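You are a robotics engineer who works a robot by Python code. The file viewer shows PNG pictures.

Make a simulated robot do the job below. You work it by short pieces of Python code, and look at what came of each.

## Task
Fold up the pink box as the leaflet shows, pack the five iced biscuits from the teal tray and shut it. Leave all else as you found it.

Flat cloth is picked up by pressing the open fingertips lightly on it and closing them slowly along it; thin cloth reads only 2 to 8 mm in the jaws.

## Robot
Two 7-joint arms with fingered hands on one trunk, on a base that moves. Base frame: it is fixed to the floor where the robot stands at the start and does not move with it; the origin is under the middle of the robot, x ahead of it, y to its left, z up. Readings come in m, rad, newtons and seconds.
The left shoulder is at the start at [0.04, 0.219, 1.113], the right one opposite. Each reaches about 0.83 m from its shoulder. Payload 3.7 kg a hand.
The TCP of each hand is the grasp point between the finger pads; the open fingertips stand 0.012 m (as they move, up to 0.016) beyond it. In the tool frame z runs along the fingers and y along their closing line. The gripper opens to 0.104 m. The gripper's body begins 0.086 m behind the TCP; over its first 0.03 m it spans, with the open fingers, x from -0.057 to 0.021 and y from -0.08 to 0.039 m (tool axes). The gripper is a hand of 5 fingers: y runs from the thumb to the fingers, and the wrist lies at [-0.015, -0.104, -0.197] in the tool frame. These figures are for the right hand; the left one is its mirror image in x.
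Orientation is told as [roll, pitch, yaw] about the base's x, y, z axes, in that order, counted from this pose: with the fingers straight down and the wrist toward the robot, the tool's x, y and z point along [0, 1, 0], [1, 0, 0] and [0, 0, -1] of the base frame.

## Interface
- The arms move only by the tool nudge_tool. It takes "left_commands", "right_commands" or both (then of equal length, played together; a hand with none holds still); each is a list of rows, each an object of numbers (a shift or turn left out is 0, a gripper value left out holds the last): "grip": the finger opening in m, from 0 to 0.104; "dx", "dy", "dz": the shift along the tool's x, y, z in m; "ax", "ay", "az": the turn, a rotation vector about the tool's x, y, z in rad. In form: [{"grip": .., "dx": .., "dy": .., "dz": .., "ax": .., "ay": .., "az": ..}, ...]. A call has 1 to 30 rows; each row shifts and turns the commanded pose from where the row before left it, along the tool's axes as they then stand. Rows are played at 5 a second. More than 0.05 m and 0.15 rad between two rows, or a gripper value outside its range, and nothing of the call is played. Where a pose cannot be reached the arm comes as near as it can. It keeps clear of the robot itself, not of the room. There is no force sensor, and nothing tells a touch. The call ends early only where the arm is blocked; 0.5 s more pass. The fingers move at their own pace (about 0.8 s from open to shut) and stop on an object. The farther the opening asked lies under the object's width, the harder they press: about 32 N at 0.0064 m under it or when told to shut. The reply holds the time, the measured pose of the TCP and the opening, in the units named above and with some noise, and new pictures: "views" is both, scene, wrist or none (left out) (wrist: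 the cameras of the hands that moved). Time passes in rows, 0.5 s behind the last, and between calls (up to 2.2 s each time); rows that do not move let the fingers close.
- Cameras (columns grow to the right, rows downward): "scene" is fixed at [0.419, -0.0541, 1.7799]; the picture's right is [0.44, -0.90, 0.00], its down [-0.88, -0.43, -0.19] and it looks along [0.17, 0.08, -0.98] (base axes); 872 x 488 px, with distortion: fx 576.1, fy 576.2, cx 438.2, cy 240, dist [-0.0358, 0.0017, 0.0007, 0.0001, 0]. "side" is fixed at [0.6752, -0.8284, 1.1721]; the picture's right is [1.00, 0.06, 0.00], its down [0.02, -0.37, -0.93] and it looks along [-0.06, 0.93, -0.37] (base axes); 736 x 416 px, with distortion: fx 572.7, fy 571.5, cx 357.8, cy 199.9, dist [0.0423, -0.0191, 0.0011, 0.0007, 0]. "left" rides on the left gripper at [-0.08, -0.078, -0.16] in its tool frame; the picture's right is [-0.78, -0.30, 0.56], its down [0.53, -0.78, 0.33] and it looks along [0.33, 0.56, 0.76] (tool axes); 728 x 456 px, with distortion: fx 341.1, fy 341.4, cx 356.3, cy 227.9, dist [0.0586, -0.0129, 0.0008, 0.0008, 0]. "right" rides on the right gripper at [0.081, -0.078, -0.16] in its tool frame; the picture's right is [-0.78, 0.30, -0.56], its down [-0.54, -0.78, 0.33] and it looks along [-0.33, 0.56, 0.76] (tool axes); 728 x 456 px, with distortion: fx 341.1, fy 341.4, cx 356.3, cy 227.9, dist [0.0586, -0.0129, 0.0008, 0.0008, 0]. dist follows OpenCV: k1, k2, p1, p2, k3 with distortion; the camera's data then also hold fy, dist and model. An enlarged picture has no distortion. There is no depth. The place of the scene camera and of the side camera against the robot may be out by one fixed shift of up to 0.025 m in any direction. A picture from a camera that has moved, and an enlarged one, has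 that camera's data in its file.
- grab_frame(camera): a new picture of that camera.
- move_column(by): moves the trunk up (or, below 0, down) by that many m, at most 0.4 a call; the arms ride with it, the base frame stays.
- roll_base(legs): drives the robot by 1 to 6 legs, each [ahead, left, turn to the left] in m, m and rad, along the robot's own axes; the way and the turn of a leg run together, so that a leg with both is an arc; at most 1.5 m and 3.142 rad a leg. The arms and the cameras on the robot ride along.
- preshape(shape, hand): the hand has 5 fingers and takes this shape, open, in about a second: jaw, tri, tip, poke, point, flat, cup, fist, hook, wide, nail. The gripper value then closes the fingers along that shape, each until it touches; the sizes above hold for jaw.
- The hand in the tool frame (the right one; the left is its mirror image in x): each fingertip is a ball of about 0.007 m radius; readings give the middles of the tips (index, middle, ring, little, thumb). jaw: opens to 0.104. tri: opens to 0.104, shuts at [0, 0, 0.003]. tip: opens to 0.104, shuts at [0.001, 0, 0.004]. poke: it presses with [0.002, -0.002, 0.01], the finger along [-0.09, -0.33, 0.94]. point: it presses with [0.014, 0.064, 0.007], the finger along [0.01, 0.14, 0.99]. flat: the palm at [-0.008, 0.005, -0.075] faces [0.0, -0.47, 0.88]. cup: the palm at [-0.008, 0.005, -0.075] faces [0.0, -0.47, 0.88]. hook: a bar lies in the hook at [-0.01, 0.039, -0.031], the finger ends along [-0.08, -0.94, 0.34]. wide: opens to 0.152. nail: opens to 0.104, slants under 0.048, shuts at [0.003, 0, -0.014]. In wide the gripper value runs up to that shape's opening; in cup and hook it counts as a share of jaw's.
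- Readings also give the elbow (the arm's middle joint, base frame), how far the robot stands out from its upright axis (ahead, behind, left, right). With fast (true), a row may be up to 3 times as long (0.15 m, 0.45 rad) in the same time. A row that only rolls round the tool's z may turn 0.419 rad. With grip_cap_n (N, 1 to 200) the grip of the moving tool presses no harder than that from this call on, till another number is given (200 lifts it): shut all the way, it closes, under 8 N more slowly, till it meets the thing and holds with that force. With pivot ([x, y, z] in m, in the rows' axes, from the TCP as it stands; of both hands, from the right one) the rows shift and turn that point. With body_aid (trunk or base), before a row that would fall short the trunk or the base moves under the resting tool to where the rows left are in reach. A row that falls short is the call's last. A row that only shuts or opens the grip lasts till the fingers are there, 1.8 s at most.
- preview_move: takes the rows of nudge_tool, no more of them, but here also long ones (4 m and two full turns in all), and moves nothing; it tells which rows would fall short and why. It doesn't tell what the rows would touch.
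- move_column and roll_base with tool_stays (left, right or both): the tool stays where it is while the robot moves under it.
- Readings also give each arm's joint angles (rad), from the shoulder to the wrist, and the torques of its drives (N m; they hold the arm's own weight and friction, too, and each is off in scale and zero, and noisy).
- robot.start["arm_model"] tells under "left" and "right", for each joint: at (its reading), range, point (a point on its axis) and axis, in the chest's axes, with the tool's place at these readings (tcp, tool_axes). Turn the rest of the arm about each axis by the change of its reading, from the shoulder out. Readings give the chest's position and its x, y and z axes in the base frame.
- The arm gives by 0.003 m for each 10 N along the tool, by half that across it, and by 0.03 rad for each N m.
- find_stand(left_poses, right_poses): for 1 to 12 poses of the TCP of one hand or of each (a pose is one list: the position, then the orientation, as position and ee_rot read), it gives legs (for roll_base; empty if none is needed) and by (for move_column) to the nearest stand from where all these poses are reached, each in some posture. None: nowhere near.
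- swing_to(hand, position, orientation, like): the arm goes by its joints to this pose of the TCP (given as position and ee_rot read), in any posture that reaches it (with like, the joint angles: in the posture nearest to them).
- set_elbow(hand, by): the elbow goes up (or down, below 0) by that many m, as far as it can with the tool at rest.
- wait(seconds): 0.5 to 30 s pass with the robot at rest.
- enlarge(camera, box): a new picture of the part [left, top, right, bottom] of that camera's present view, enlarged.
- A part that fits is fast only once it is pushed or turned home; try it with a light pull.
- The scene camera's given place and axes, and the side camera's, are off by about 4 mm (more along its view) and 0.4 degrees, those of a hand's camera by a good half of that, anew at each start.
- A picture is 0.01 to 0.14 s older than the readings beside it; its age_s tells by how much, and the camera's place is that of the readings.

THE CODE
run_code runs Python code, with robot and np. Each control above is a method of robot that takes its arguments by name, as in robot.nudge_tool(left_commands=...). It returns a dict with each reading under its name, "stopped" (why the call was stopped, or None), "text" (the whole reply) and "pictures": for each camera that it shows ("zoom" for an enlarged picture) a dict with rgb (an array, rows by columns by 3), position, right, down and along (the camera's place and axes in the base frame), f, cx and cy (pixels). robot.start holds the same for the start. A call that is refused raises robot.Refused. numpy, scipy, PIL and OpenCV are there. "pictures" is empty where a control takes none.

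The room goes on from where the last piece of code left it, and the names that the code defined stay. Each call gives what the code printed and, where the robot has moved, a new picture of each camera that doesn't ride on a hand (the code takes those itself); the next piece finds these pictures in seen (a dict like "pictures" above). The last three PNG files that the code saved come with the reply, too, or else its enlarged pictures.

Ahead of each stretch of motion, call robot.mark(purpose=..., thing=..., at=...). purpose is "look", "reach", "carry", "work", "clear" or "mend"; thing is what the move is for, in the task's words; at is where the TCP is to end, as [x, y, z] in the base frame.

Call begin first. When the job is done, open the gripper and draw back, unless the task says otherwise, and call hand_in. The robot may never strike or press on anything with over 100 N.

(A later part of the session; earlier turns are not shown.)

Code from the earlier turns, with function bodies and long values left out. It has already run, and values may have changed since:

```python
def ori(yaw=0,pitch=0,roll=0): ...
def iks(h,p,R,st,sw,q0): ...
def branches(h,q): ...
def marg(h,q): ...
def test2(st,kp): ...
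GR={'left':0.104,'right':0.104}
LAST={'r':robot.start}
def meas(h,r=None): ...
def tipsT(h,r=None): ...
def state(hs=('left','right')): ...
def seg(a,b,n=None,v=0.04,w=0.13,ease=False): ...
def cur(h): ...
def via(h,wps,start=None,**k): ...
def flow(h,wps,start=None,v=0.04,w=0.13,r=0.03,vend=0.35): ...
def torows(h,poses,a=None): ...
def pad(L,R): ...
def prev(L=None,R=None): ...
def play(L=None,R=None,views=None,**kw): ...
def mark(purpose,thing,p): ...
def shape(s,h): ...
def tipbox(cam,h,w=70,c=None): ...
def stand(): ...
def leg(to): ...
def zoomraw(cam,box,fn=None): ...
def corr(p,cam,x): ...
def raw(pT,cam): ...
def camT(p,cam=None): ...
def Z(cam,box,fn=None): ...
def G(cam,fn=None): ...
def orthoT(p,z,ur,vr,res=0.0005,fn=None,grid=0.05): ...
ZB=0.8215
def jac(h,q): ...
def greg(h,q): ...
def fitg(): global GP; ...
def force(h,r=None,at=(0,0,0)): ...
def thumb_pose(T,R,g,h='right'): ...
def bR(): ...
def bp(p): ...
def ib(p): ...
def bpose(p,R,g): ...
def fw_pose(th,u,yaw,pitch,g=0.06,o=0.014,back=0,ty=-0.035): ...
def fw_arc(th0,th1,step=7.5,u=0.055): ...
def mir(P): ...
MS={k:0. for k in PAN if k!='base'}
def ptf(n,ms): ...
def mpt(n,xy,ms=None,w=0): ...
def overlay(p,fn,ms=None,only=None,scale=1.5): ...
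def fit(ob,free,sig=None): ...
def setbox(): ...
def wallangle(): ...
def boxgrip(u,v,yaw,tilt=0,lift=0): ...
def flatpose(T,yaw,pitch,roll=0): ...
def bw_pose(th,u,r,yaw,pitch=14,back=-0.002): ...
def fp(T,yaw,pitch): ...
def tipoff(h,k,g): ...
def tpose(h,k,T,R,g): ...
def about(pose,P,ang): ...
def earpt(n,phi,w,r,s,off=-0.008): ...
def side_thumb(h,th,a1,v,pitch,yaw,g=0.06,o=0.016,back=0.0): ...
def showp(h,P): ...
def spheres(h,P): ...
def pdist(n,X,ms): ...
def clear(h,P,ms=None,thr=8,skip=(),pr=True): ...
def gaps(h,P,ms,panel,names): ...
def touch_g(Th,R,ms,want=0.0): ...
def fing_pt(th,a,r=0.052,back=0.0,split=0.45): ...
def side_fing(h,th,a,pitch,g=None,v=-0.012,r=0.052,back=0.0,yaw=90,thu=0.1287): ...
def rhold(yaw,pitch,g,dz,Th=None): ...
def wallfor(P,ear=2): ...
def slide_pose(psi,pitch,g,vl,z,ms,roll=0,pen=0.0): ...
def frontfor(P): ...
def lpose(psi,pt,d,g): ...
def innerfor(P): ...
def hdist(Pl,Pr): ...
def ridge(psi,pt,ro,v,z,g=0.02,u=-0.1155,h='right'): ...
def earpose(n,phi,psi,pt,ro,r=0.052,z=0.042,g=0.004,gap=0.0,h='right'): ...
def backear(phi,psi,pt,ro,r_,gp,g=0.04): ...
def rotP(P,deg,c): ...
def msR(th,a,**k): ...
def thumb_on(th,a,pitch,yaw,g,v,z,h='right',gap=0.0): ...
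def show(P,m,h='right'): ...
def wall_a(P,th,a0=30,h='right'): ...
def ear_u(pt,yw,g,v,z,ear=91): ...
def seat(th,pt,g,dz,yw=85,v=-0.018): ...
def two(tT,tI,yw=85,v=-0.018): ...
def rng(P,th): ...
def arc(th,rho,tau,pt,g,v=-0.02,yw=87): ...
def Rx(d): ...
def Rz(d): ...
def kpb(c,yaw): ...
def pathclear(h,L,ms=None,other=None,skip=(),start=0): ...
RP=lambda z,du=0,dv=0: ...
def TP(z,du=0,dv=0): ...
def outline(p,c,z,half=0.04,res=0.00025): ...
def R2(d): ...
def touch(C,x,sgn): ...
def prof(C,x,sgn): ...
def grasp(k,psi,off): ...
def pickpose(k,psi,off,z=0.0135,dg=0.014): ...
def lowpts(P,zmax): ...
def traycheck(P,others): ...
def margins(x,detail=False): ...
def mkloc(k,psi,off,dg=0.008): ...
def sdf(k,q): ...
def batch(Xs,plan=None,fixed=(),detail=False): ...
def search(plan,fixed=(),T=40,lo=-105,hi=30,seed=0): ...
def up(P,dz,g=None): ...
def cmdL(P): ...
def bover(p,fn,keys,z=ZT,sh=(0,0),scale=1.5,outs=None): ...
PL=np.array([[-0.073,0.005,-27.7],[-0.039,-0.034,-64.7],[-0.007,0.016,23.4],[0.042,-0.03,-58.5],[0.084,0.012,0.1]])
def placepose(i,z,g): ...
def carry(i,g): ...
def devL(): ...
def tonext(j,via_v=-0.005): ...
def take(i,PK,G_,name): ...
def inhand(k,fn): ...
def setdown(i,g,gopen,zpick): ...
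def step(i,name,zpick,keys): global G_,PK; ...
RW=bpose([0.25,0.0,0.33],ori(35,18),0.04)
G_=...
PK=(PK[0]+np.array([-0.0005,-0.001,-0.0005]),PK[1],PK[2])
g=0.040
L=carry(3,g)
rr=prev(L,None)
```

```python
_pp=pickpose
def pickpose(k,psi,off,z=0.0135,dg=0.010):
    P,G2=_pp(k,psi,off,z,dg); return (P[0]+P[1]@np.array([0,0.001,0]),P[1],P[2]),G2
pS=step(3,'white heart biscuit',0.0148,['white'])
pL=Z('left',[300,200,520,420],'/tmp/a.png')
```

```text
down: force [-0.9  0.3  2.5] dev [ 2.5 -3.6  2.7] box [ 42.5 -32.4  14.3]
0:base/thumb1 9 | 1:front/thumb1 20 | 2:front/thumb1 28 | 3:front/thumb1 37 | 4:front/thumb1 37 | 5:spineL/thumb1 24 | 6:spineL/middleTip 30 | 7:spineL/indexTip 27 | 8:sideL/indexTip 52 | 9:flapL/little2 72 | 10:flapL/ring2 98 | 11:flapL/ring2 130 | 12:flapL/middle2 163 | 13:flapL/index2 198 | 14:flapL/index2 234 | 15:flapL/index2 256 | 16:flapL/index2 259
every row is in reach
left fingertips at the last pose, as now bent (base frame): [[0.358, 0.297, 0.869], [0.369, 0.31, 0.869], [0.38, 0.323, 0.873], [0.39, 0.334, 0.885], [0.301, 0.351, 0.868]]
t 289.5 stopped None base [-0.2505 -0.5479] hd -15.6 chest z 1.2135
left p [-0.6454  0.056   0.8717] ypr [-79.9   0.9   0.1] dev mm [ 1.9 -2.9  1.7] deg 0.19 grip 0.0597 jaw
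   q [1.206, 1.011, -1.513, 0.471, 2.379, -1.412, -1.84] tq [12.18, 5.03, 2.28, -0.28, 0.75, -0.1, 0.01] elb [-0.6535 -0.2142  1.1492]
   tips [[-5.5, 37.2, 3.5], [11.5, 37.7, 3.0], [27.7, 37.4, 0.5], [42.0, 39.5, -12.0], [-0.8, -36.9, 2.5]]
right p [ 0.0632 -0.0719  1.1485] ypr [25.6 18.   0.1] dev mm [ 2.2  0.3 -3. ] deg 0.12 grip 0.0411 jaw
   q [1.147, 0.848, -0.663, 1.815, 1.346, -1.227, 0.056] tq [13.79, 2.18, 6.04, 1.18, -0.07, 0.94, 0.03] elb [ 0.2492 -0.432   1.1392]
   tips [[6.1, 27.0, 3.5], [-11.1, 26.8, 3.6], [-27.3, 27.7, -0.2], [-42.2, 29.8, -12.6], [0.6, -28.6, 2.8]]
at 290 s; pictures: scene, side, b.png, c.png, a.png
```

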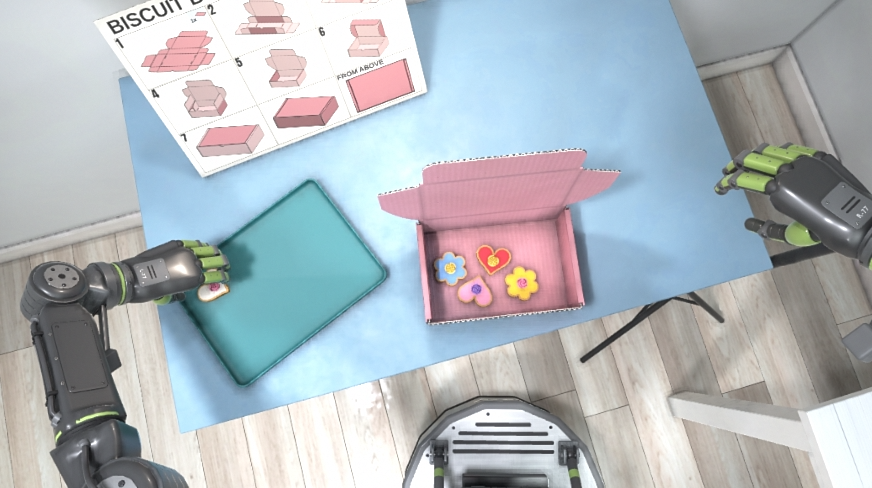

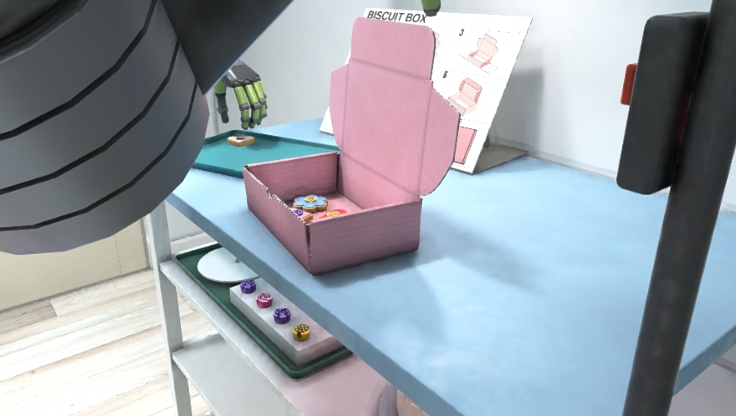

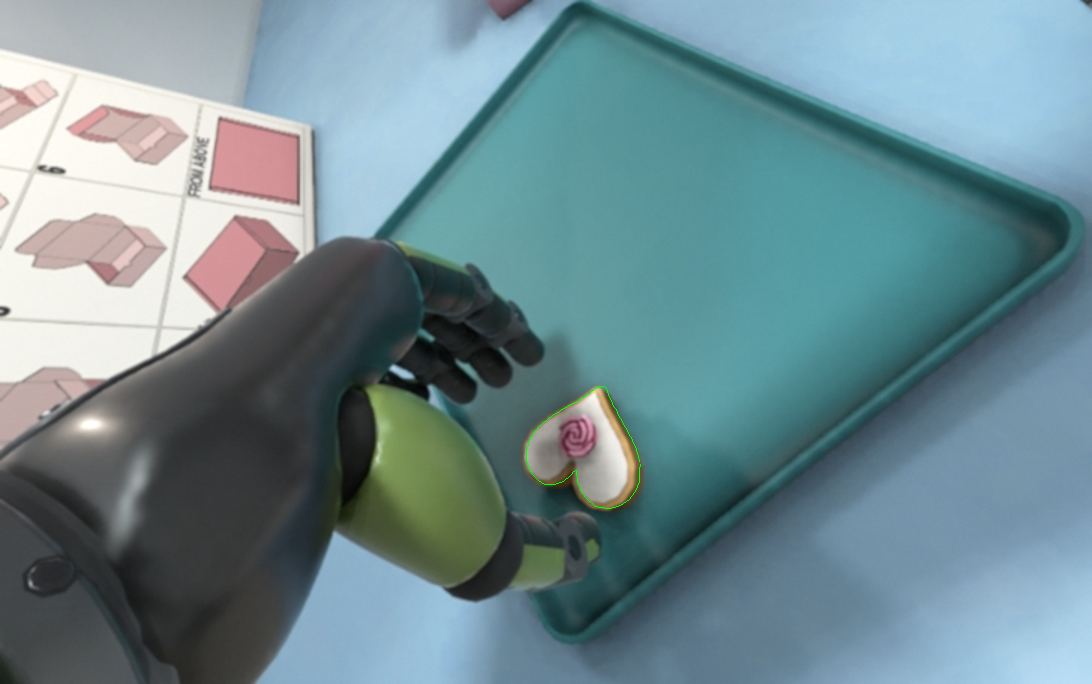

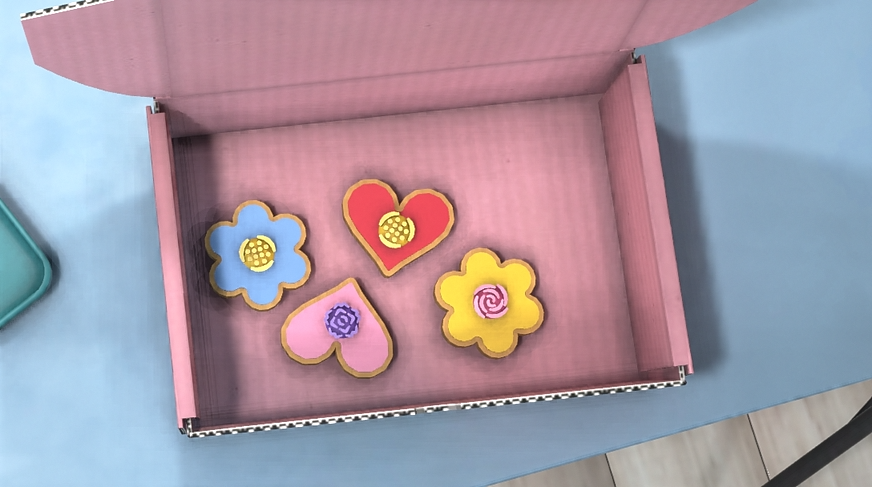

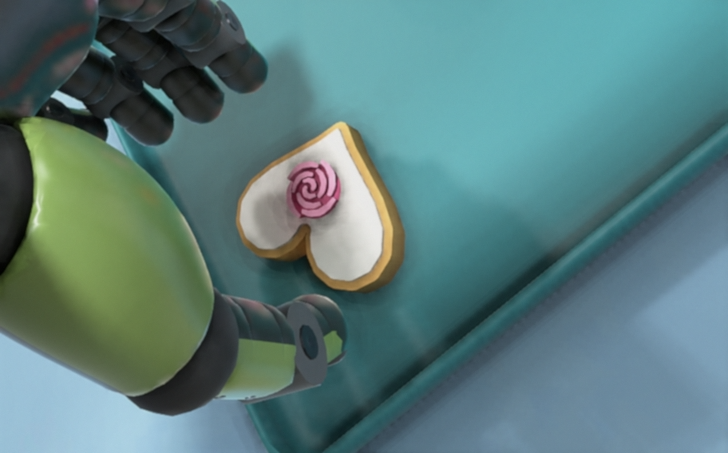

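```python
P=(PK[0]-devL()*[1,1,0],PK[1],PK[2]); rr=prev(seg(cur('left'),P,3,ease=True),None)
print(traycheck(PK,[]))
```

```text
every row is in reach
left fingertips at the last pose, as now bent (base frame): [[0.359, 0.297, 0.833], [0.37, 0.31, 0.833], [0.38, 0.323, 0.837], [0.391, 0.333, 0.85], [0.305, 0.348, 0.833]]
(2, {})
at 290 s; pictures: scene, side
```

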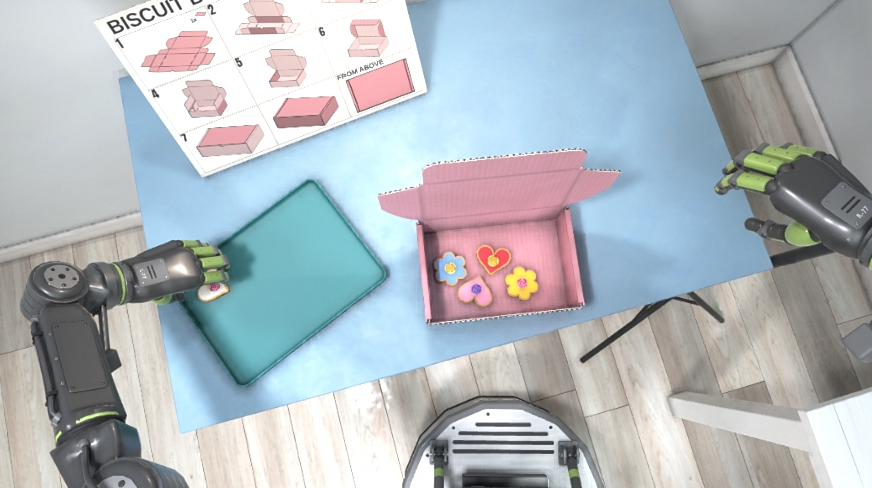

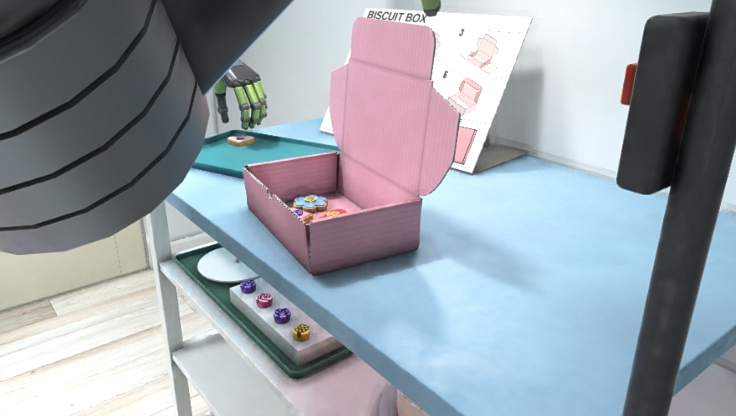

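```python
P=up(P,-0.0007); mark('reach','white heart biscuit',PK[0])
play(seg(cur('left'),P,3,ease=True),None); F=force('left'); e=meas('left')[0]-PK[0]; print(F,np.round(e*1e3,1),LAST['r']['left_joint angles'],LAST['r']['chest position'])
g=G_['g']-0.010
if np.hypot(e[0],e[1])<0.003 and e[2]<0.0028:
    play([(P[0],P[1],g)],None); state(); zpk=meas('left')[0][2]-ZB
inhand('white','/tmp/b.png')
```

```text
[0.3 0.3 1.1] [-0.4  0.1  2.4] [1.155, 0.836, -1.588, 0.147, 2.499, -1.484, -1.991] [0.1367, -0.3674, 1.2119]
t 291.5 stopped None base [-0.2505 -0.5479] hd -15.6 chest z 1.2119
left p [-0.6447  0.0568  0.8373] ypr [-80.    0.9   0.1] dev mm [ 1.  -2.9  3. ] deg 0.18 grip 0.0468 jaw
   q [1.155, 0.838, -1.59, 0.148, 2.498, -1.482, -1.99] tq [12.74, 5.9, 0.74, -0.75, 0.76, -0.3, -0.01] elb [-0.6067 -0.1958  1.1207]
   tips [[-6.2, 29.4, 4.5], [10.7, 30.5, 3.9], [27.7, 26.1, 0.7], [41.9, 27.9, -11.8], [-0.1, -31.8, 3.0]]
right p [ 0.0635 -0.0717  1.1483] ypr [25.6 18.   0.1] dev mm [ 2.4  0.4 -3.2] deg 0.12 grip 0.0411 jaw
   q [1.154, 0.846, -0.663, 1.812, 1.349, -1.232, 0.058] tq [14.02, 2.2, 6.04, 1.64, -0.01, 0.95, 0.08] elb [ 0.2431 -0.4334  1.1387]
   tips [[6.1, 27.0, 3.5], [-11.1, 26.8, 3.6], [-27.3, 27.7, -0.2], [-42.2, 29.8, -12.6], [0.6, -28.6, 2.8]]
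at 291 s; pictures: scene, side, b.png
```

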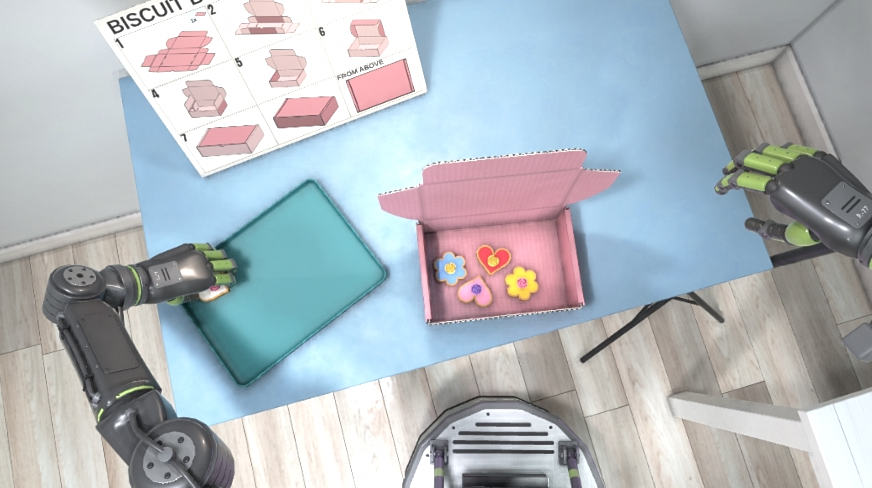

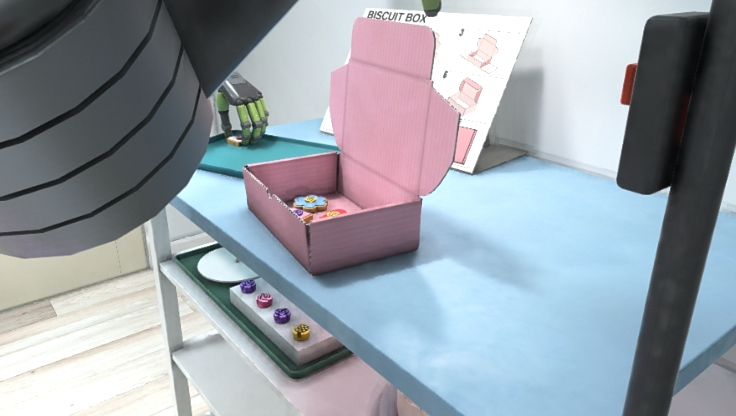

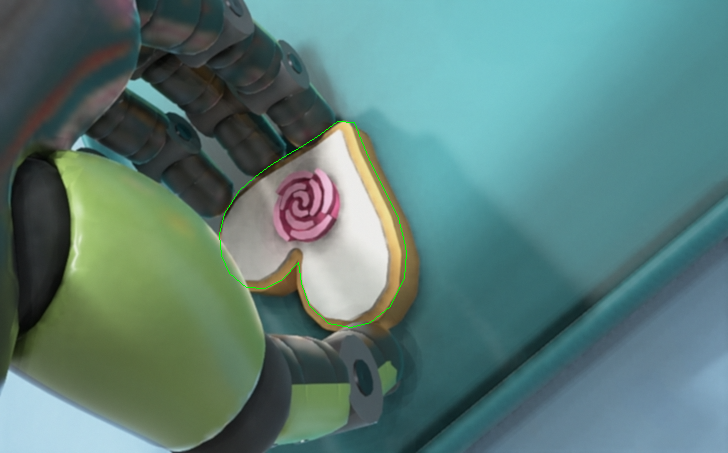

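```python
A=cur('left'); play([up(A,0.005),up(A,0.014)],None); w=LAST['r']['left_grip_width']; print(w)
if w>0.043:
    mark('carry','white heart biscuit',placepose(4,0.0145,g)[0])
    L=carry(4,g); pathclear('left',L,other=[cur('right')]); rr=prev(L,None)
    if 'every row' in rr['text']: play(L,None); state()
inhand('white','/tmp/b.png')
```

```text
0.0438
0:flapL/index2 265 hands 688 | 1:flapL/index2 260 hands 680 | 2:flapL/index2 240 hands 654 | 3:flapL/index2 202 hands 615 | 4:flapL/index2 165 hands 575 | 5:flapL/index2 130 hands 536 | 6:flapL/index2 98 hands 497 | 7:flapL/middle2 72 hands 459 | 8:flapL/ring2 51 hands 418 | 9:spineL/indexTip 35 hands 368 | 10:spineL/middleTip 25 hands 318 | 11:spineL/thumb1 29 hands 270 | 12:lid/little2 28 hands 222 | 13:lid/ring2 26 hands 176 | 14:lid/ring2 24 hands 133 | 15:lid/middle2 22 hands 101 | 16:lid/index2 21 hands 87
every row is in reach
left fingertips at the last pose, as now bent (base frame): [[0.649, -0.133, 0.918], [0.641, -0.118, 0.918], [0.628, -0.106, 0.922], [0.621, -0.094, 0.934], [0.595, -0.159, 0.918]]
t 296.9 stopped None base [-0.2505 -0.5479] hd -15.6 chest z 1.2136
left p [-0.1021 -0.0353  0.9211] ypr [-9.5  0.9  0.2] dev mm [ 2.1 -4.1 -0.4] deg 0.28 grip 0.0447 jaw
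   q [1.375, 0.251, -1.628, 1.6, 0.709, -1.433, 1.553] tq [15.51, 0.13, 5.23, 1.96, -0.91, 0.16, -0.04] elb [-0.426  -0.1399  1.1507]
   tips [[-6.2, 29.4, 4.5], [10.7, 30.5, 3.9], [26.9, 26.2, -0.8], [42.5, 26.7, -11.5], [-0.5, -30.6, 3.1]]
right p [ 0.0657 -0.0733  1.1489] ypr [25.5 18.   0.2] dev mm [ 4.7 -1.1 -2.6] deg 0.24 grip 0.0411 jaw
   q [1.15, 0.846, -0.663, 1.815, 1.347, -1.23, 0.059] tq [13.99, 2.27, 5.95, 1.42, -0.01, 0.93, 0.05] elb [ 0.2456 -0.4308  1.1367]
   tips [[6.1, 27.0, 3.5], [-11.1, 26.8, 3.6], [-27.3, 27.7, -0.2], [-42.2, 29.8, -12.6], [0.6, -28.6, 2.8]]
at 297 s; pictures: scene, side, b.png
```

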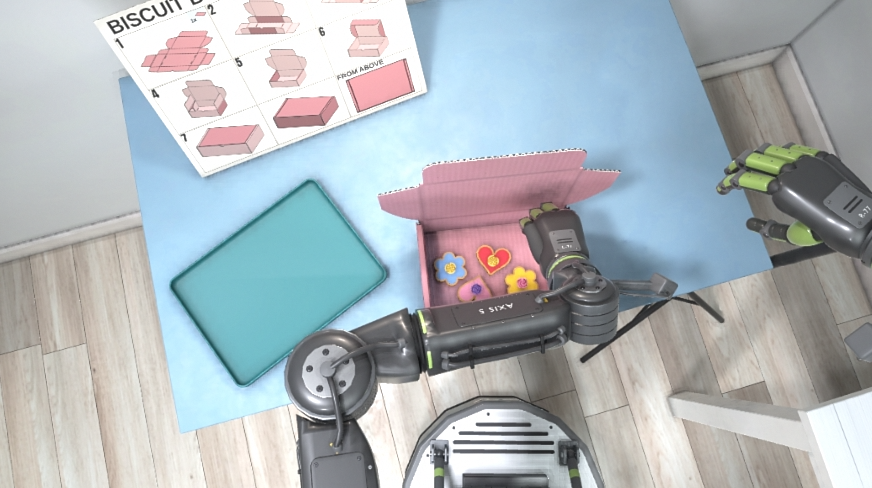

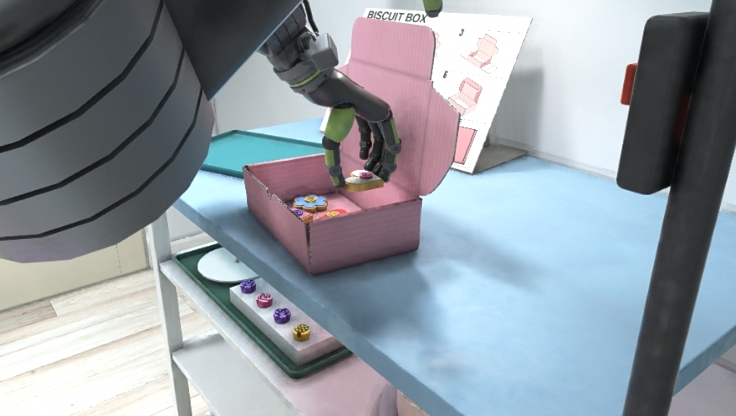

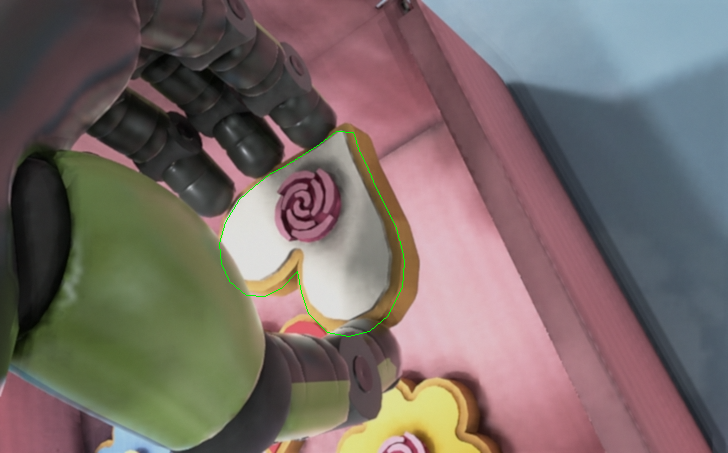

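```python
def tuckP(psi,pitch,g,r=0.048,u=-0.004,dn=0.0,h='left'):
    ms=dict(MS); ms['tuck']=psi; X=mpt('tuck',(u*1e3,294+r*1e3),ms); R=bR()@ori(0,pitch)
    return (X-R@np.array([0,0,0.0035])-np.array([0,0,dn]),R,g)
TK=[(0,18),(20,38),(45,60),(65,69),(85,74),(102,77)]
for psi,pt in TK:
    P=tuckP(psi,pt,0.004); ms=dict(MS); ms['tuck']=psi; print(psi,np.round(ib(P[0]),3)); clear('left',P,ms,thr=10)
test2(stand(),[('T%d'%psi,'left',*tuckP(psi,pt,0)[:2]) for psi,pt in TK[::2]+TK[-1:]])
def flapP(h,psi,lid,beta,g,tau=45,d=0.032,s=0.114,back=None,out=0.0):
    sx=-1 if h=='left' else 1; ms=dict(MS); ms.update(lid=lid,flapL=psi,flapR=psi); 
    if back is not None: ms['back']=back
    n='flapL' if h=='left' else 'flapR'; Rf,_=ptf(n,ms); ed=Rf[:,0]*sx; es=Rf[:,1]; en=Rf[:,2]; t=np.radians(tau)
    y=-en; z=-(np.cos(t)*ed+np.sin(t)*es); b=np.radians(beta); y,z=np.cos(b)*y-np.sin(b)*z,np.sin(b)*y+np.cos(b)*z; R=np.stack([np.cross(y,z),y,z],1)
    X=mpt(n,(sx*(109+d*1e3),145+s*1e3),ms); return (X-R@np.array([0,0,0.0035+out]),R,g),ms
FK=[(0,0,8),(30,0,8),(60,0,-4),(92,0,-20),(92,20,-20),(90,42,-20)]
kp=[]
for psi,lid,b in FK:
    Ps={}
    for h in ('left','right'):
        P,ms=flapP(h,psi,lid,b,0.004,back=None if lid==0 else 89); ms['tuck']=57; Ps[h]=P; kp.append(('%s%d/%d'%(h[0],psi,lid),h,P[0],P[1]))
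    print(psi,lid,np.round(ib(P[0]),3),'wrist',np.round(ib(P[0]+P[1]@[-0.015,-0.104,-0.197]),3),hdist(Ps['left'],Ps['right'])); clear('right',P,ms,thr=10)
test2(stand(),kp)
```

```text
0 [-0.004  0.096  0.27 ]
    tuck:littleTip -2
20 [-0.004  0.078  0.268]
    tuck:littleTip -2
45 [-0.004  0.059  0.257]
    tuck:littleTip -2
65 [-0.004  0.048  0.244]
    tuck:thumb1 0
85 [-0.004  0.042  0.228]
    tuck:thumb1 0
102 [-0.004  0.042  0.213]
    tuck:thumb1 -0
T0       | e0.00 m 0.3/-0.1 q567 [-0.2 -1.7  0.4] elb [-0.36 -0.21  1.02] | e0.00 m 0.3/-0.1 q567 [ 0.1 -1.7  0.8] elb [-0.43 -0.17  1.07] | e0.00 m 0.4/0.2 q567 [ 0.4 -1.6  1.1] elb [-0.48 -0.14  1.14]
T45      | e0.00 m 0.5/0.5 q567 [-0.8 -0.9  0.8] elb [-0.43 -0.33  0.92] | e0.00 m 0.5/0.5 q567 [-0.8 -1.2  1.1] elb [-0.49 -0.26  0.97] | e0.00 m 0.5/0.4 q567 [-0.6 -1.4  1.4] elb [-0.52 -0.19  1.05]
T85      | e0.00 m 0.5/0.5 q567 [-1.4 -0.7  1.4] elb [-0.46 -0.37  0.91] | e0.00 m 0.6/0.6 q567 [-1.3 -1.1  1.5] elb [-0.51 -0.29  0.95] | e0.00 m 0.6/0.6 q567 [-1.1 -1.4  1.6] elb [-0.53 -0.22  1.02]
T102     | e0.00 m 0.5/0.5 q567 [-1.6 -0.7  1.6] elb [-0.46 -0.37  0.91] | e0.00 m 0.7/0.7 q567 [-1.4 -1.1  1.6] elb [-0.51 -0.29  0.94] | e0.00 m 0.6/0.6 q567 [-1.2 -1.4  1.7] elb [-0.52 -0.22  1.01]
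0 0 [0.143 0.09  0.186] wrist [ 0.282 -0.031  0.313] (261, 'indexTip', 'indexTip')
    flapR:thumb1 0
30 0 [0.139 0.073 0.188] wrist [ 0.193 -0.099  0.319] (202, 'cam', 'cam')
    flapR:thumb1 0
60 0 [0.126 0.061 0.189] wrist [ 0.126 -0.107  0.336] (135, 'cam', 'cam')
    flapR:thumb1 0
92 0 [0.109 0.056 0.189] wrist [ 0.073 -0.097  0.347] (74, 'wrist', 'wrist')
    flapR:thumb1 -0
92 20 [0.109 0.007 0.169] wrist [ 0.073 -0.197  0.253] (74, 'wrist', 'wrist')
    flapR:thumb1 -0
90 42 [ 0.11  -0.025  0.136] wrist [ 0.08  -0.246  0.136] (88, 'wrist', 'wrist')
    flapR:thumb1 -0
l0/0     | e0.00 m 0.6/0.4 q567 [ 0.8 -1.4  0.5] elb [-0.51 -0.26  0.97] | e0.00 m 0.9/0.6 q567 [ 1.  -1.1  0.7] elb [-0.6  -0.25  1.01] | e0.00 m 0.9/0.8 q567 [ 1.2 -0.8  0.9] elb [-0.65 -0.24  1.08]
r0/0     | e0.00 m 0.6/0.4 q567 [ 0.8 -1.3  0.6] elb [ 0.07 -0.37  0.99] | e0.00 m 0.8/0.6 q567 [ 1.  -1.   0.8] elb [ 0.14 -0.38  1.03] | e0.00 m 1.0/0.8 q567 [ 1.2 -0.8  0.9] elb [ 0.19 -0.38  1.09]
l30/0    | e0.00 m 0.5/-0.1 q567 [ 0.2 -1.4  1.1] elb [-0.49 -0.29  0.94] | e0.00 m 0.5/0.0 q567 [ 0.3 -1.3  1.5] elb [-0.58 -0.27  0.99] | e0.00 m 0.5/0.1 q567 [ 0.4 -1.2  1.9] elb [-0.64 -0.24  1.07]
r30/0    | e0.00 m 0.5/-0.2 q567 [ 0.1 -1.3  1.2] elb [ 0.04 -0.39  0.96] | e0.00 m 0.7/-0.0 q567 [ 0.3 -1.3  1.6] elb [ 0.12 -0.39  1.01] | e0.00 m 0.7/0.1 q567 [ 0.4 -1.2  1.9] elb [ 0.18 -0.37  1.08]
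l60/0    | e0.00 m 0.3/-0.1 q567 [-0.2 -1.7  1.5] elb [-0.46 -0.28  0.95] | e0.00 m 0.3/-0.2 q567 [ 0.1 -1.7  1.9] elb [-0.54 -0.24  1.  ] | e0.00 m 0.4/0.1 q567 [ 0.4 -1.6  2.3] elb [-0.6  -0.2   1.08]
r60/0    | e0.00 m 0.4/-0.1 q567 [-0.2 -1.6  1.6] elb [ 0.   -0.37  0.97] | e0.00 m 0.3/-0.2 q567 [ 0.1 -1.7  2. ] elb [ 0.09 -0.35  1.02] | e0.00 m 0.4/0.1 q567 [ 0.4 -1.6  2.3] elb [ 0.14 -0.34  1.09]
l92/0    | e0.00 m 0.1/0.1 q567 [-0.3 -1.9  1.9] elb [-0.42 -0.26  0.96] | e0.00 m 0.0/-0.2 q567 [ 0.1 -2.   2.3] elb [-0.5  -0.21  1.01] | e0.00 m 0.1/0.1 q567 [ 0.4 -1.9  2.7] elb [-0.55 -0.18  1.09]
r92/0    | e0.00 m 0.2/0.1 q567 [-0.4 -1.8  2. ] elb [-0.03 -0.35  0.99] | e0.00 m 0.1/-0.2 q567 [ 0.  -1.9  2.4] elb [ 0.05 -0.32  1.03] | e0.00 m 0.2/0.1 q567 [ 0.4 -1.8  2.7] elb [ 0.1 -0.3  1.1]
l92/20   | e0.00 m 0.3/0.3 q567 [-0.6 -1.5  2.2] elb [-0.48 -0.37  0.91] | e0.00 m 0.3/0.2 q567 [-0.4 -1.7  2.6] elb [-0.55 -0.29  0.96] | e0.00 m 0.1/-0.1 q567 [-0.2 -1.8  2.9] elb [-0.58 -0.22  1.04]
r92/20   | e0.00 m 0.4/0.4 q567 [-0.7 -1.5  2.3] elb [-0.01 -0.45  0.92] | e0.00 m 0.3/0.1 q567 [-0.4 -1.7  2.6] elb [ 0.07 -0.4   0.97] | e0.00 m 0.0/-0.1 q567 [-0.1 -1.8  3. ] elb [ 0.12 -0.35  1.04]
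l90/42   | e0.00 m 0.2/0.5 q567 [-1.2 -1.1  2.8] elb [-0.53 -0.44  0.91] | e0.00 m 0.0/0.5 q567 [-1.  -1.4  3. ] elb [-0.58 -0.36  0.94] | e0.00 m -0.1/0.3 q567 [-0.8 -1.7 -3.1] elb [-0.59 -0.27  1.  ]
r90/42   | e0.00 m 0.2/0.6 q567 [-1.2 -1.1  2.8] elb [ 0.02 -0.53  0.9 ] | e0.00 m 0.0/0.6 q567 [-1.  -1.4  3. ] elb [ 0.09 -0.46  0.94] | e0.00 m -0.1/0.3 q567 [-0.7 -1.7 -3.1] elb [ 0.12 -0.39  1.  ]
at 297 s; pictures: none, as the robot has not moved
```

```python
def mg(h,P,sw):
    q,e,pts=iks(h,P[0],P[1],stand(),np.radians(sw),np.array([0.8,0.5,-0.8,1.6,0.0,-1.4,1.8])); a,b=branches(h,q); q=a if a[5]<0 else b
    return '%.1f%s'%(marg(h,q),np.round(q[4:],1)),pts[3][2]
for psi,lid,tau,b in [(0,0,25,12),(0,0,15,12),(45,0,25,8),(92,0,15,-20),(92,0,25,-20),(92,0,25,-30),(92,0,35,-28),(90,42,50,-20),(90,42,50,-30),(90,42,58,-28),(90,42,40,-30)]:
    o=''
    for h in ('left','right'):
        P,ms=flapP(h,psi,lid,b,0.004,tau=tau,d=0.036,s=0.108,back=None if lid==0 else 89); ms['tuck']=57; Ps[h]=P; o+=' | '+' '.join(mg(h,P,sw)[0] for sw in (20,55))
    print(psi,lid,tau,b,o,hdist(Ps['left'],Ps['right'])[0]); clear('right',P,ms,thr=14)
```

```text
0 0 25 12  | 0.8[ 1.1 -1.   0.6] 0.9[ 1.4 -0.6  0.8] | 0.6[ 1.1 -0.9  0.6] 1.0[ 1.3 -0.5  0.8] 272
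    flapR:thumb1 0
0 0 15 12  | 0.8[ 1.3 -0.9  0.6] 0.9[ 1.6 -0.5  0.6] | 0.6[ 1.2 -0.8  0.6] 1.0[ 1.6 -0.4  0.7] 272
    flapR:thumb1 0
45 0 25 8  | 0.4[-0.1 -1.1  1.7] 0.4[-0.1 -1.2  2.3] | 0.5[-0.2 -1.1  1.8] 0.6[-0.1 -1.2  2.3] 216
    flapR:thumb1 0
92 0 15 -20  | 0.5[-0.7 -1.4  2.3] 0.2[-0.4 -1.7  2.8] | 0.4[-0.7 -1.4  2.4] 0.2[-0.4 -1.6  2.8] 70
    flapR:thumb1 -0
92 0 25 -20  | 0.4[-0.5 -1.6  2.2] 0.2[-0.2 -1.8  2.7] | 0.4[-0.5 -1.5  2.3] 0.3[-0.1 -1.7  2.7] 71
    flapR:thumb1 -0
92 0 25 -30  | 0.4[-0.3 -1.4  2.1] 0.3[-0.1 -1.5  2.7] | 0.5[-0.3 -1.4  2.2] 0.3[-0.  -1.5  2.7] 149
    flapR:thumb1 -3
92 0 35 -28  | 0.3[-0.2 -1.7  2.1] 0.3[ 0.2 -1.7  2.6] | 0.4[-0.2 -1.6  2.1] 0.4[ 0.2 -1.6  2.6] 135
    flapR:thumb1 -3
90 42 50 -20  | 0.3[-1.  -1.2  2.7] -0.1[-0.8 -1.6  3.1] | 0.3[-1.  -1.2  2.7] -0.1[-0.7 -1.6  3.1] 88
    earFR:littleTip 14, flapR:thumb1 -0, sideR:littleTip 11, spineR:littleTip 10, innerR:littleTip 13
90 42 50 -30  | 0.4[-0.9 -0.9  2.6] -0.0[-0.8 -1.3  3. ] | 0.3[-0.9 -1.   2.7] -0.0[-0.7 -1.3  3. ] 166
    earFR:littleTip 14, flapR:thumb1 -3, sideR:littleTip 11, spineR:littleTip 10, innerR:littleTip 14
90 42 58 -28  | 0.3[-0.7 -1.1  2.5] 0.1[-0.6 -1.4  2.9] | 0.5[-0.7 -1.1  2.5] 0.1[-0.5 -1.5  2.9] 151
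    flapR:thumb1 -2, sideR:littleTip 13, spineR:littleTip 12
90 42 40 -30  | 0.0[-1.2 -0.8  3. ] -0.1[-1.1 -1.3 -3.1] | 0.0[-1.2 -0.9  3. ] -0.1[-1.  -1.3 -3.1] 166
    earFR:littleTip 13, flapR:thumb1 -3, sideR:littleTip 9, spineR:littleTip 8, innerR:littleTip 12
at 297 s; pictures: none, as the robot has not moved
```

```python
if setdown(4,g,G_['g']+0.007,zpk-0.0007):
    A=cur('left'); T0=cmdL(tuckP(0,18,0.04)); T0=(T0[0]+np.array([0.0015,0.001,0]),T0[1],T0[2])
    wp=[up(A,0.09),bpose([0.03,0.015,0.25],ori(0,11),0.045),(T0[0]+bR()@np.array([0,-0.045,0.043]),T0[1],0.04),(T0[0]+bR()@np.array([0,0.002,0.038]),T0[1],0.04),T0]
    L=[up(A,0.012)]+flow('left',wp,start=up(A,0.012),v=0.04,w=0.12,r=0.022); print(len(L)); pathclear('left',L,other=[cur('right')])
    rr=prev(L,None)
    pL=G('left','/tmp/a.png')
```

```text
down: force [-0.1 -0.6  0.5] dev [ 1.8 -4.8  0.1] box [83.7 11.3 15.1]
12
0:back/index2 8 hands 128 | 1:lid/index2 11 hands 110 | 2:lid/index2 14 hands 89 | 3:lid/index2 18 hands 88 | 4:lid/index2 24 hands 102 | 5:tuck/index2 29 hands 108 | 6:tuck/index2 34 hands 114 | 7:tuck/index1 28 hands 121 | 8:tuck/indexTip 26 hands 136 | 9:tuck/middleTip 28 hands 133 | 10:tuck/thumb1 14 hands 127 | 11:tuck/thumb1 14 hands 127
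every row is in reach
left fingertips at the last pose, as now bent (base frame): [[0.681, -0.013, 1.099], [0.672, 0.002, 1.099], [0.662, 0.015, 1.103], [0.652, 0.027, 1.115], [0.62, -0.042, 1.078]]
at 299 s; pictures: scene, side, a.png
```

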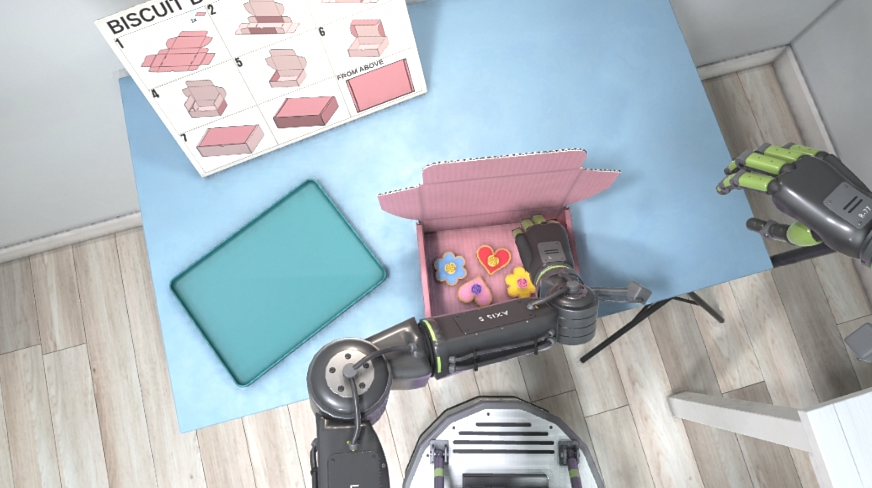

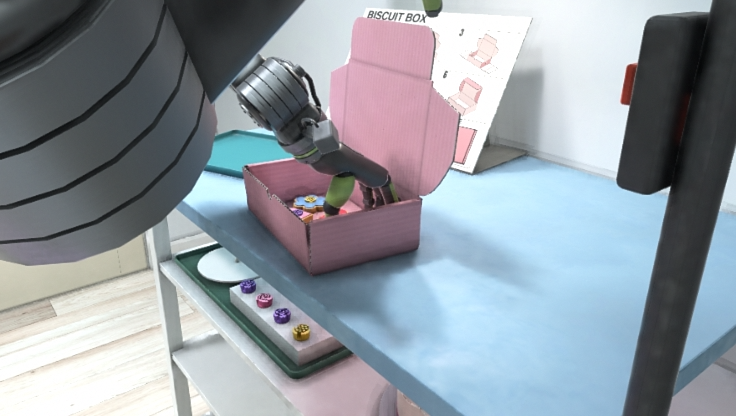

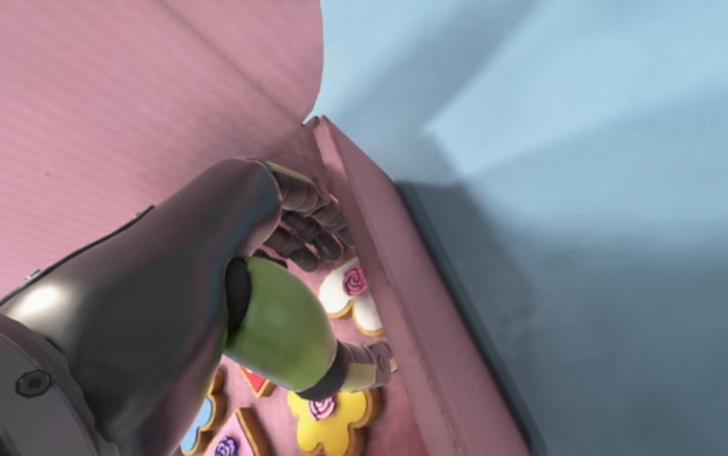

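```python
mark('reach','tuck flap of the pink box',T0[0])
r=play(L,None); state(); print(force('left')); print(np.round([ib(v)*1e3 for v in tipsT('left')]))
pS=Z('scene',[340,100,720,360],'/tmp/a.png')
pD=Z('side',[200,0,560,300],'/tmp/b.png')
pL=G('left'); overlay(pL,'/tmp/c.png',only=['tuck','lid','flapR'])
```

```text
t 302.1 stopped None base [-0.2505 -0.5479] hd -15.6 chest z 1.2109
left p [-0.1734  0.0639  1.0923] ypr [-9.5 17.8  0.2] dev mm [ 2.5 -2.9  0.8] deg 0.31 grip 0.0397 jaw
   q [1.627, 0.499, -1.52, 1.712, 0.696, -1.412, 1.367] tq [16.04, 0.5, 5.53, 0.22, -1.09, 0.33, 0.04] elb [-0.5047 -0.1382  1.2282]
   tips [[-6.0, 27.1, 4.4], [10.6, 27.0, 4.2], [27.9, 27.5, 0.1], [42.2, 29.7, -11.9], [0.4, -28.7, 2.8]]
right p [ 0.0639 -0.0737  1.1491] ypr [25.7 18.   0.2] dev mm [ 2.9 -1.5 -2.4] deg 0.26 grip 0.0411 jaw
   q [1.157, 0.846, -0.661, 1.813, 1.349, -1.236, 0.059] tq [13.78, 2.13, 5.92, 0.95, -0.06, 0.95, 0.0] elb [ 0.2492 -0.4304  1.1393]
   tips [[6.1, 27.0, 3.5], [-11.1, 26.8, 3.6], [-27.3, 27.7, -0.2], [-42.2, 29.8, -12.6], [0.6, -28.6, 2.8]]
[-0.6 -1.5  0.9]
[[  3. 123. 275.]
 [-14. 123. 275.]
 [-31. 122. 279.]
 [-46. 121. 291.]
 [ -4.  69. 259.]]
at 302 s; pictures: scene, side, a.png, b.png, c.png
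```

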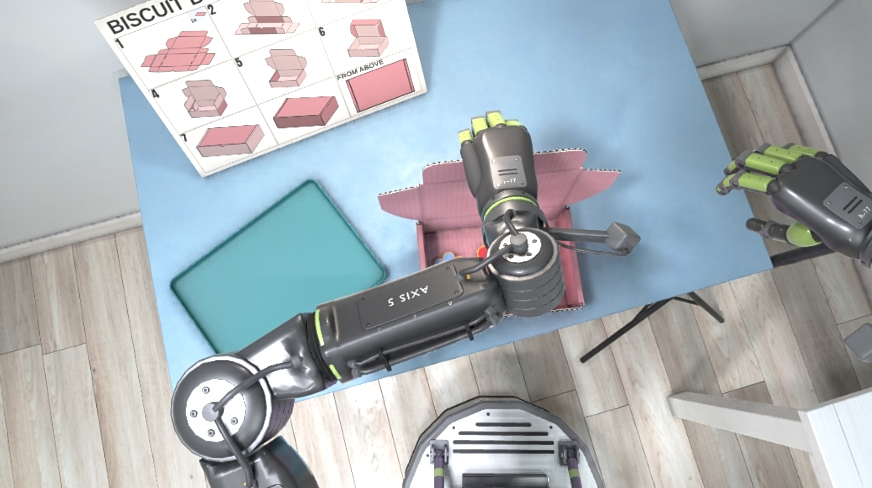

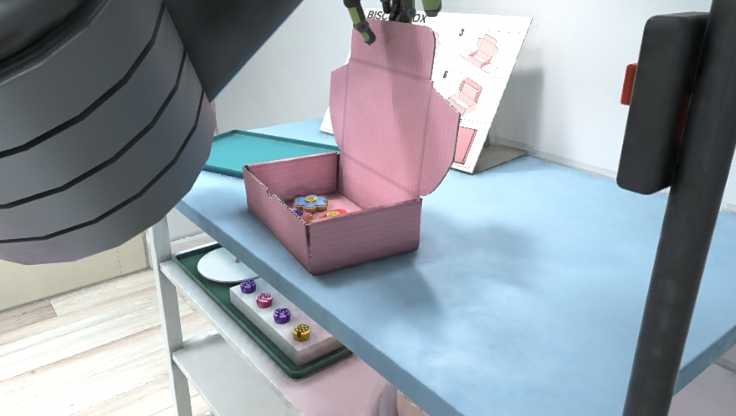

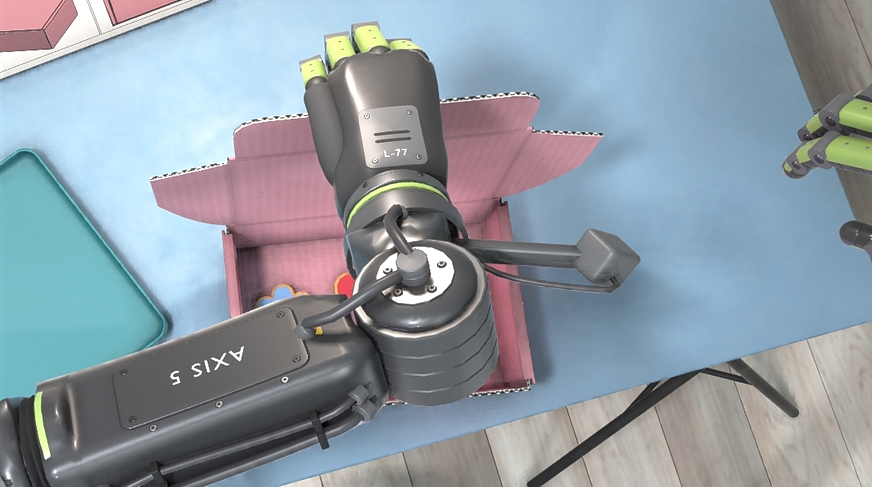

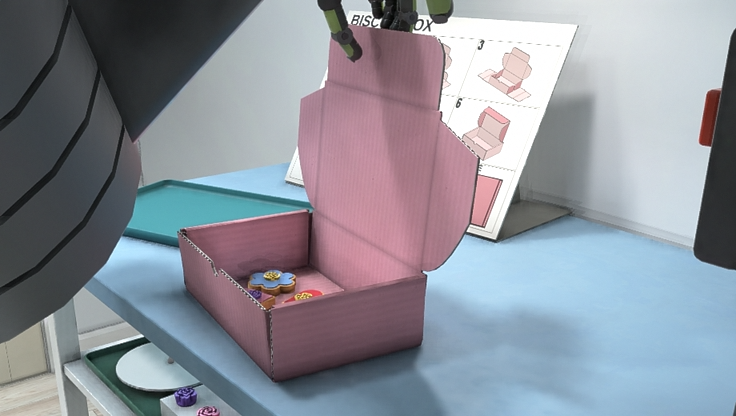

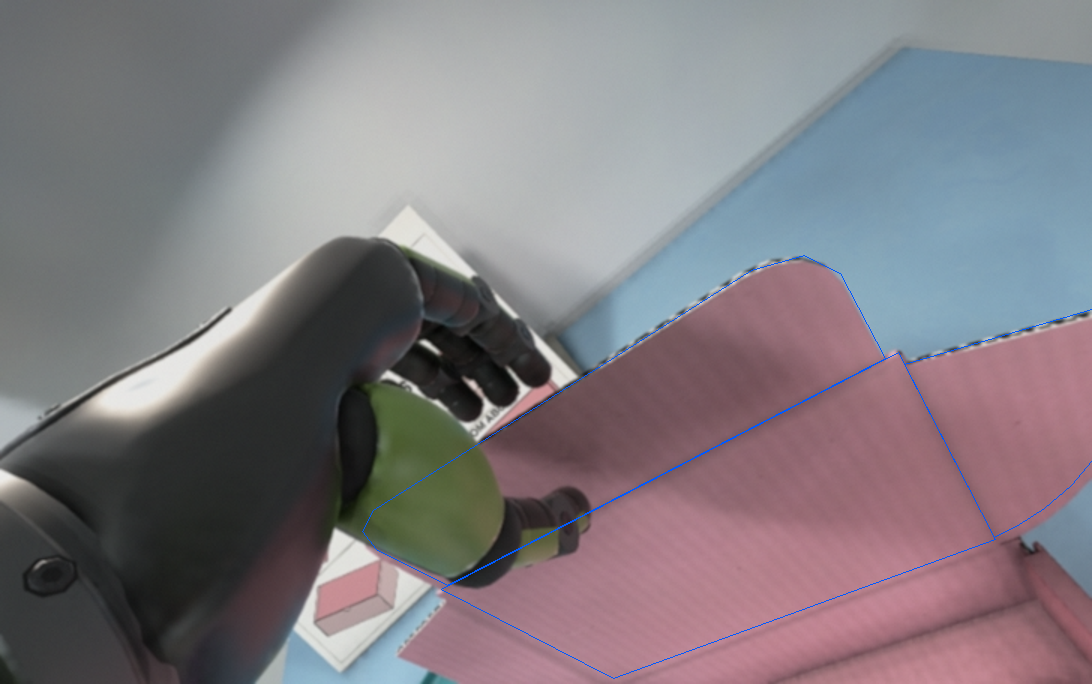

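```python
off=devL()*[1,1,0]
def TP2(psi,pt,g,dn): P=tuckP(psi,pt,g,r=0.046,dn=dn); return (P[0]-off,P[1],P[2])
P=TP2(0,18,0.0,0.0)
mark('work','tuck flap of the pink box',TP2(45,60,0,0.004)[0])
play(seg(cur('left'),(P[0],P[1],0.012),2)+[P],None,grip_cap_n=9); print(LAST['r']['left_grip_width'],force('left'))
wp=[TP2(4,22,0,0.002),TP2(20,38,0,0.004),TP2(45,60,0,0.004)]
L=via('left',wp,v=0.01,w=0.095); print(len(L)); rr=prev(L+via('left',[TP2(65,69,0,0.003),TP2(85,74,0,0.002),TP2(100,77,0,0.002)],start=L[-1],v=0.012,w=0.1),None)
if 'every row' in rr['text']:
    r=play(L,None,grip_cap_n=28); state(); print(force('left'))
pS=Z('scene',[340,100,720,360],'/tmp/a.png')
pD=Z('side',[200,0,560,300],'/tmp/b.png')
pL=G('left','/tmp/c.png')
```

```text
0.0 [ 0.6 -0.7  1.6]
9
every row is in reach
left fingertips at the last pose, as now bent (base frame): [[0.611, -0.054, 1.038], [0.601, -0.04, 1.04], [0.59, -0.027, 1.04], [0.572, -0.02, 1.046], [0.604, -0.051, 1.025]]
t 306.0 stopped None base [-0.2505 -0.5479] hd -15.6 chest z 1.2118
left p [-0.1781  0.0262  1.0771] ypr [-9.8 59.7  0.4] dev mm [ 4.1 -5.4  4. ] deg 0.61 grip 0.0 jaw
   q [1.435, 0.515, -1.852, 2.007, -0.358, -1.674, 1.817] tq [11.92, 1.21, 2.82, 0.6, 0.03, -0.33, 0.13] elb [-0.5104 -0.1407  1.1681]
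   tips [[-6.6, 5.4, 4.6], [10.4, 5.1, 3.4], [27.5, 3.8, 0.3], [41.6, 5.1, -12.5], [-0.5, -7.0, 1.7]]
right p [ 0.0645 -0.0736  1.1488] ypr [25.8 18.   0.3] dev mm [ 3.4 -1.5 -2.7] deg 0.32 grip 0.0411 jaw
   q [1.154, 0.845, -0.663, 1.81, 1.347, -1.234, 0.058] tq [14.31, 1.94, 6.04, 0.99, 0.05, 0.85, 0.08] elb [ 0.2483 -0.4323  1.1401]
   tips [[6.1, 27.0, 3.5], [-11.1, 26.8, 3.6], [-27.3, 27.7, -0.2], [-42.2, 29.8, -12.6], [0.6, -28.6, 2.8]]
[ 0.7 -1.2  5. ]
at 306 s; pictures: scene, side, a.png, b.png, c.png
```

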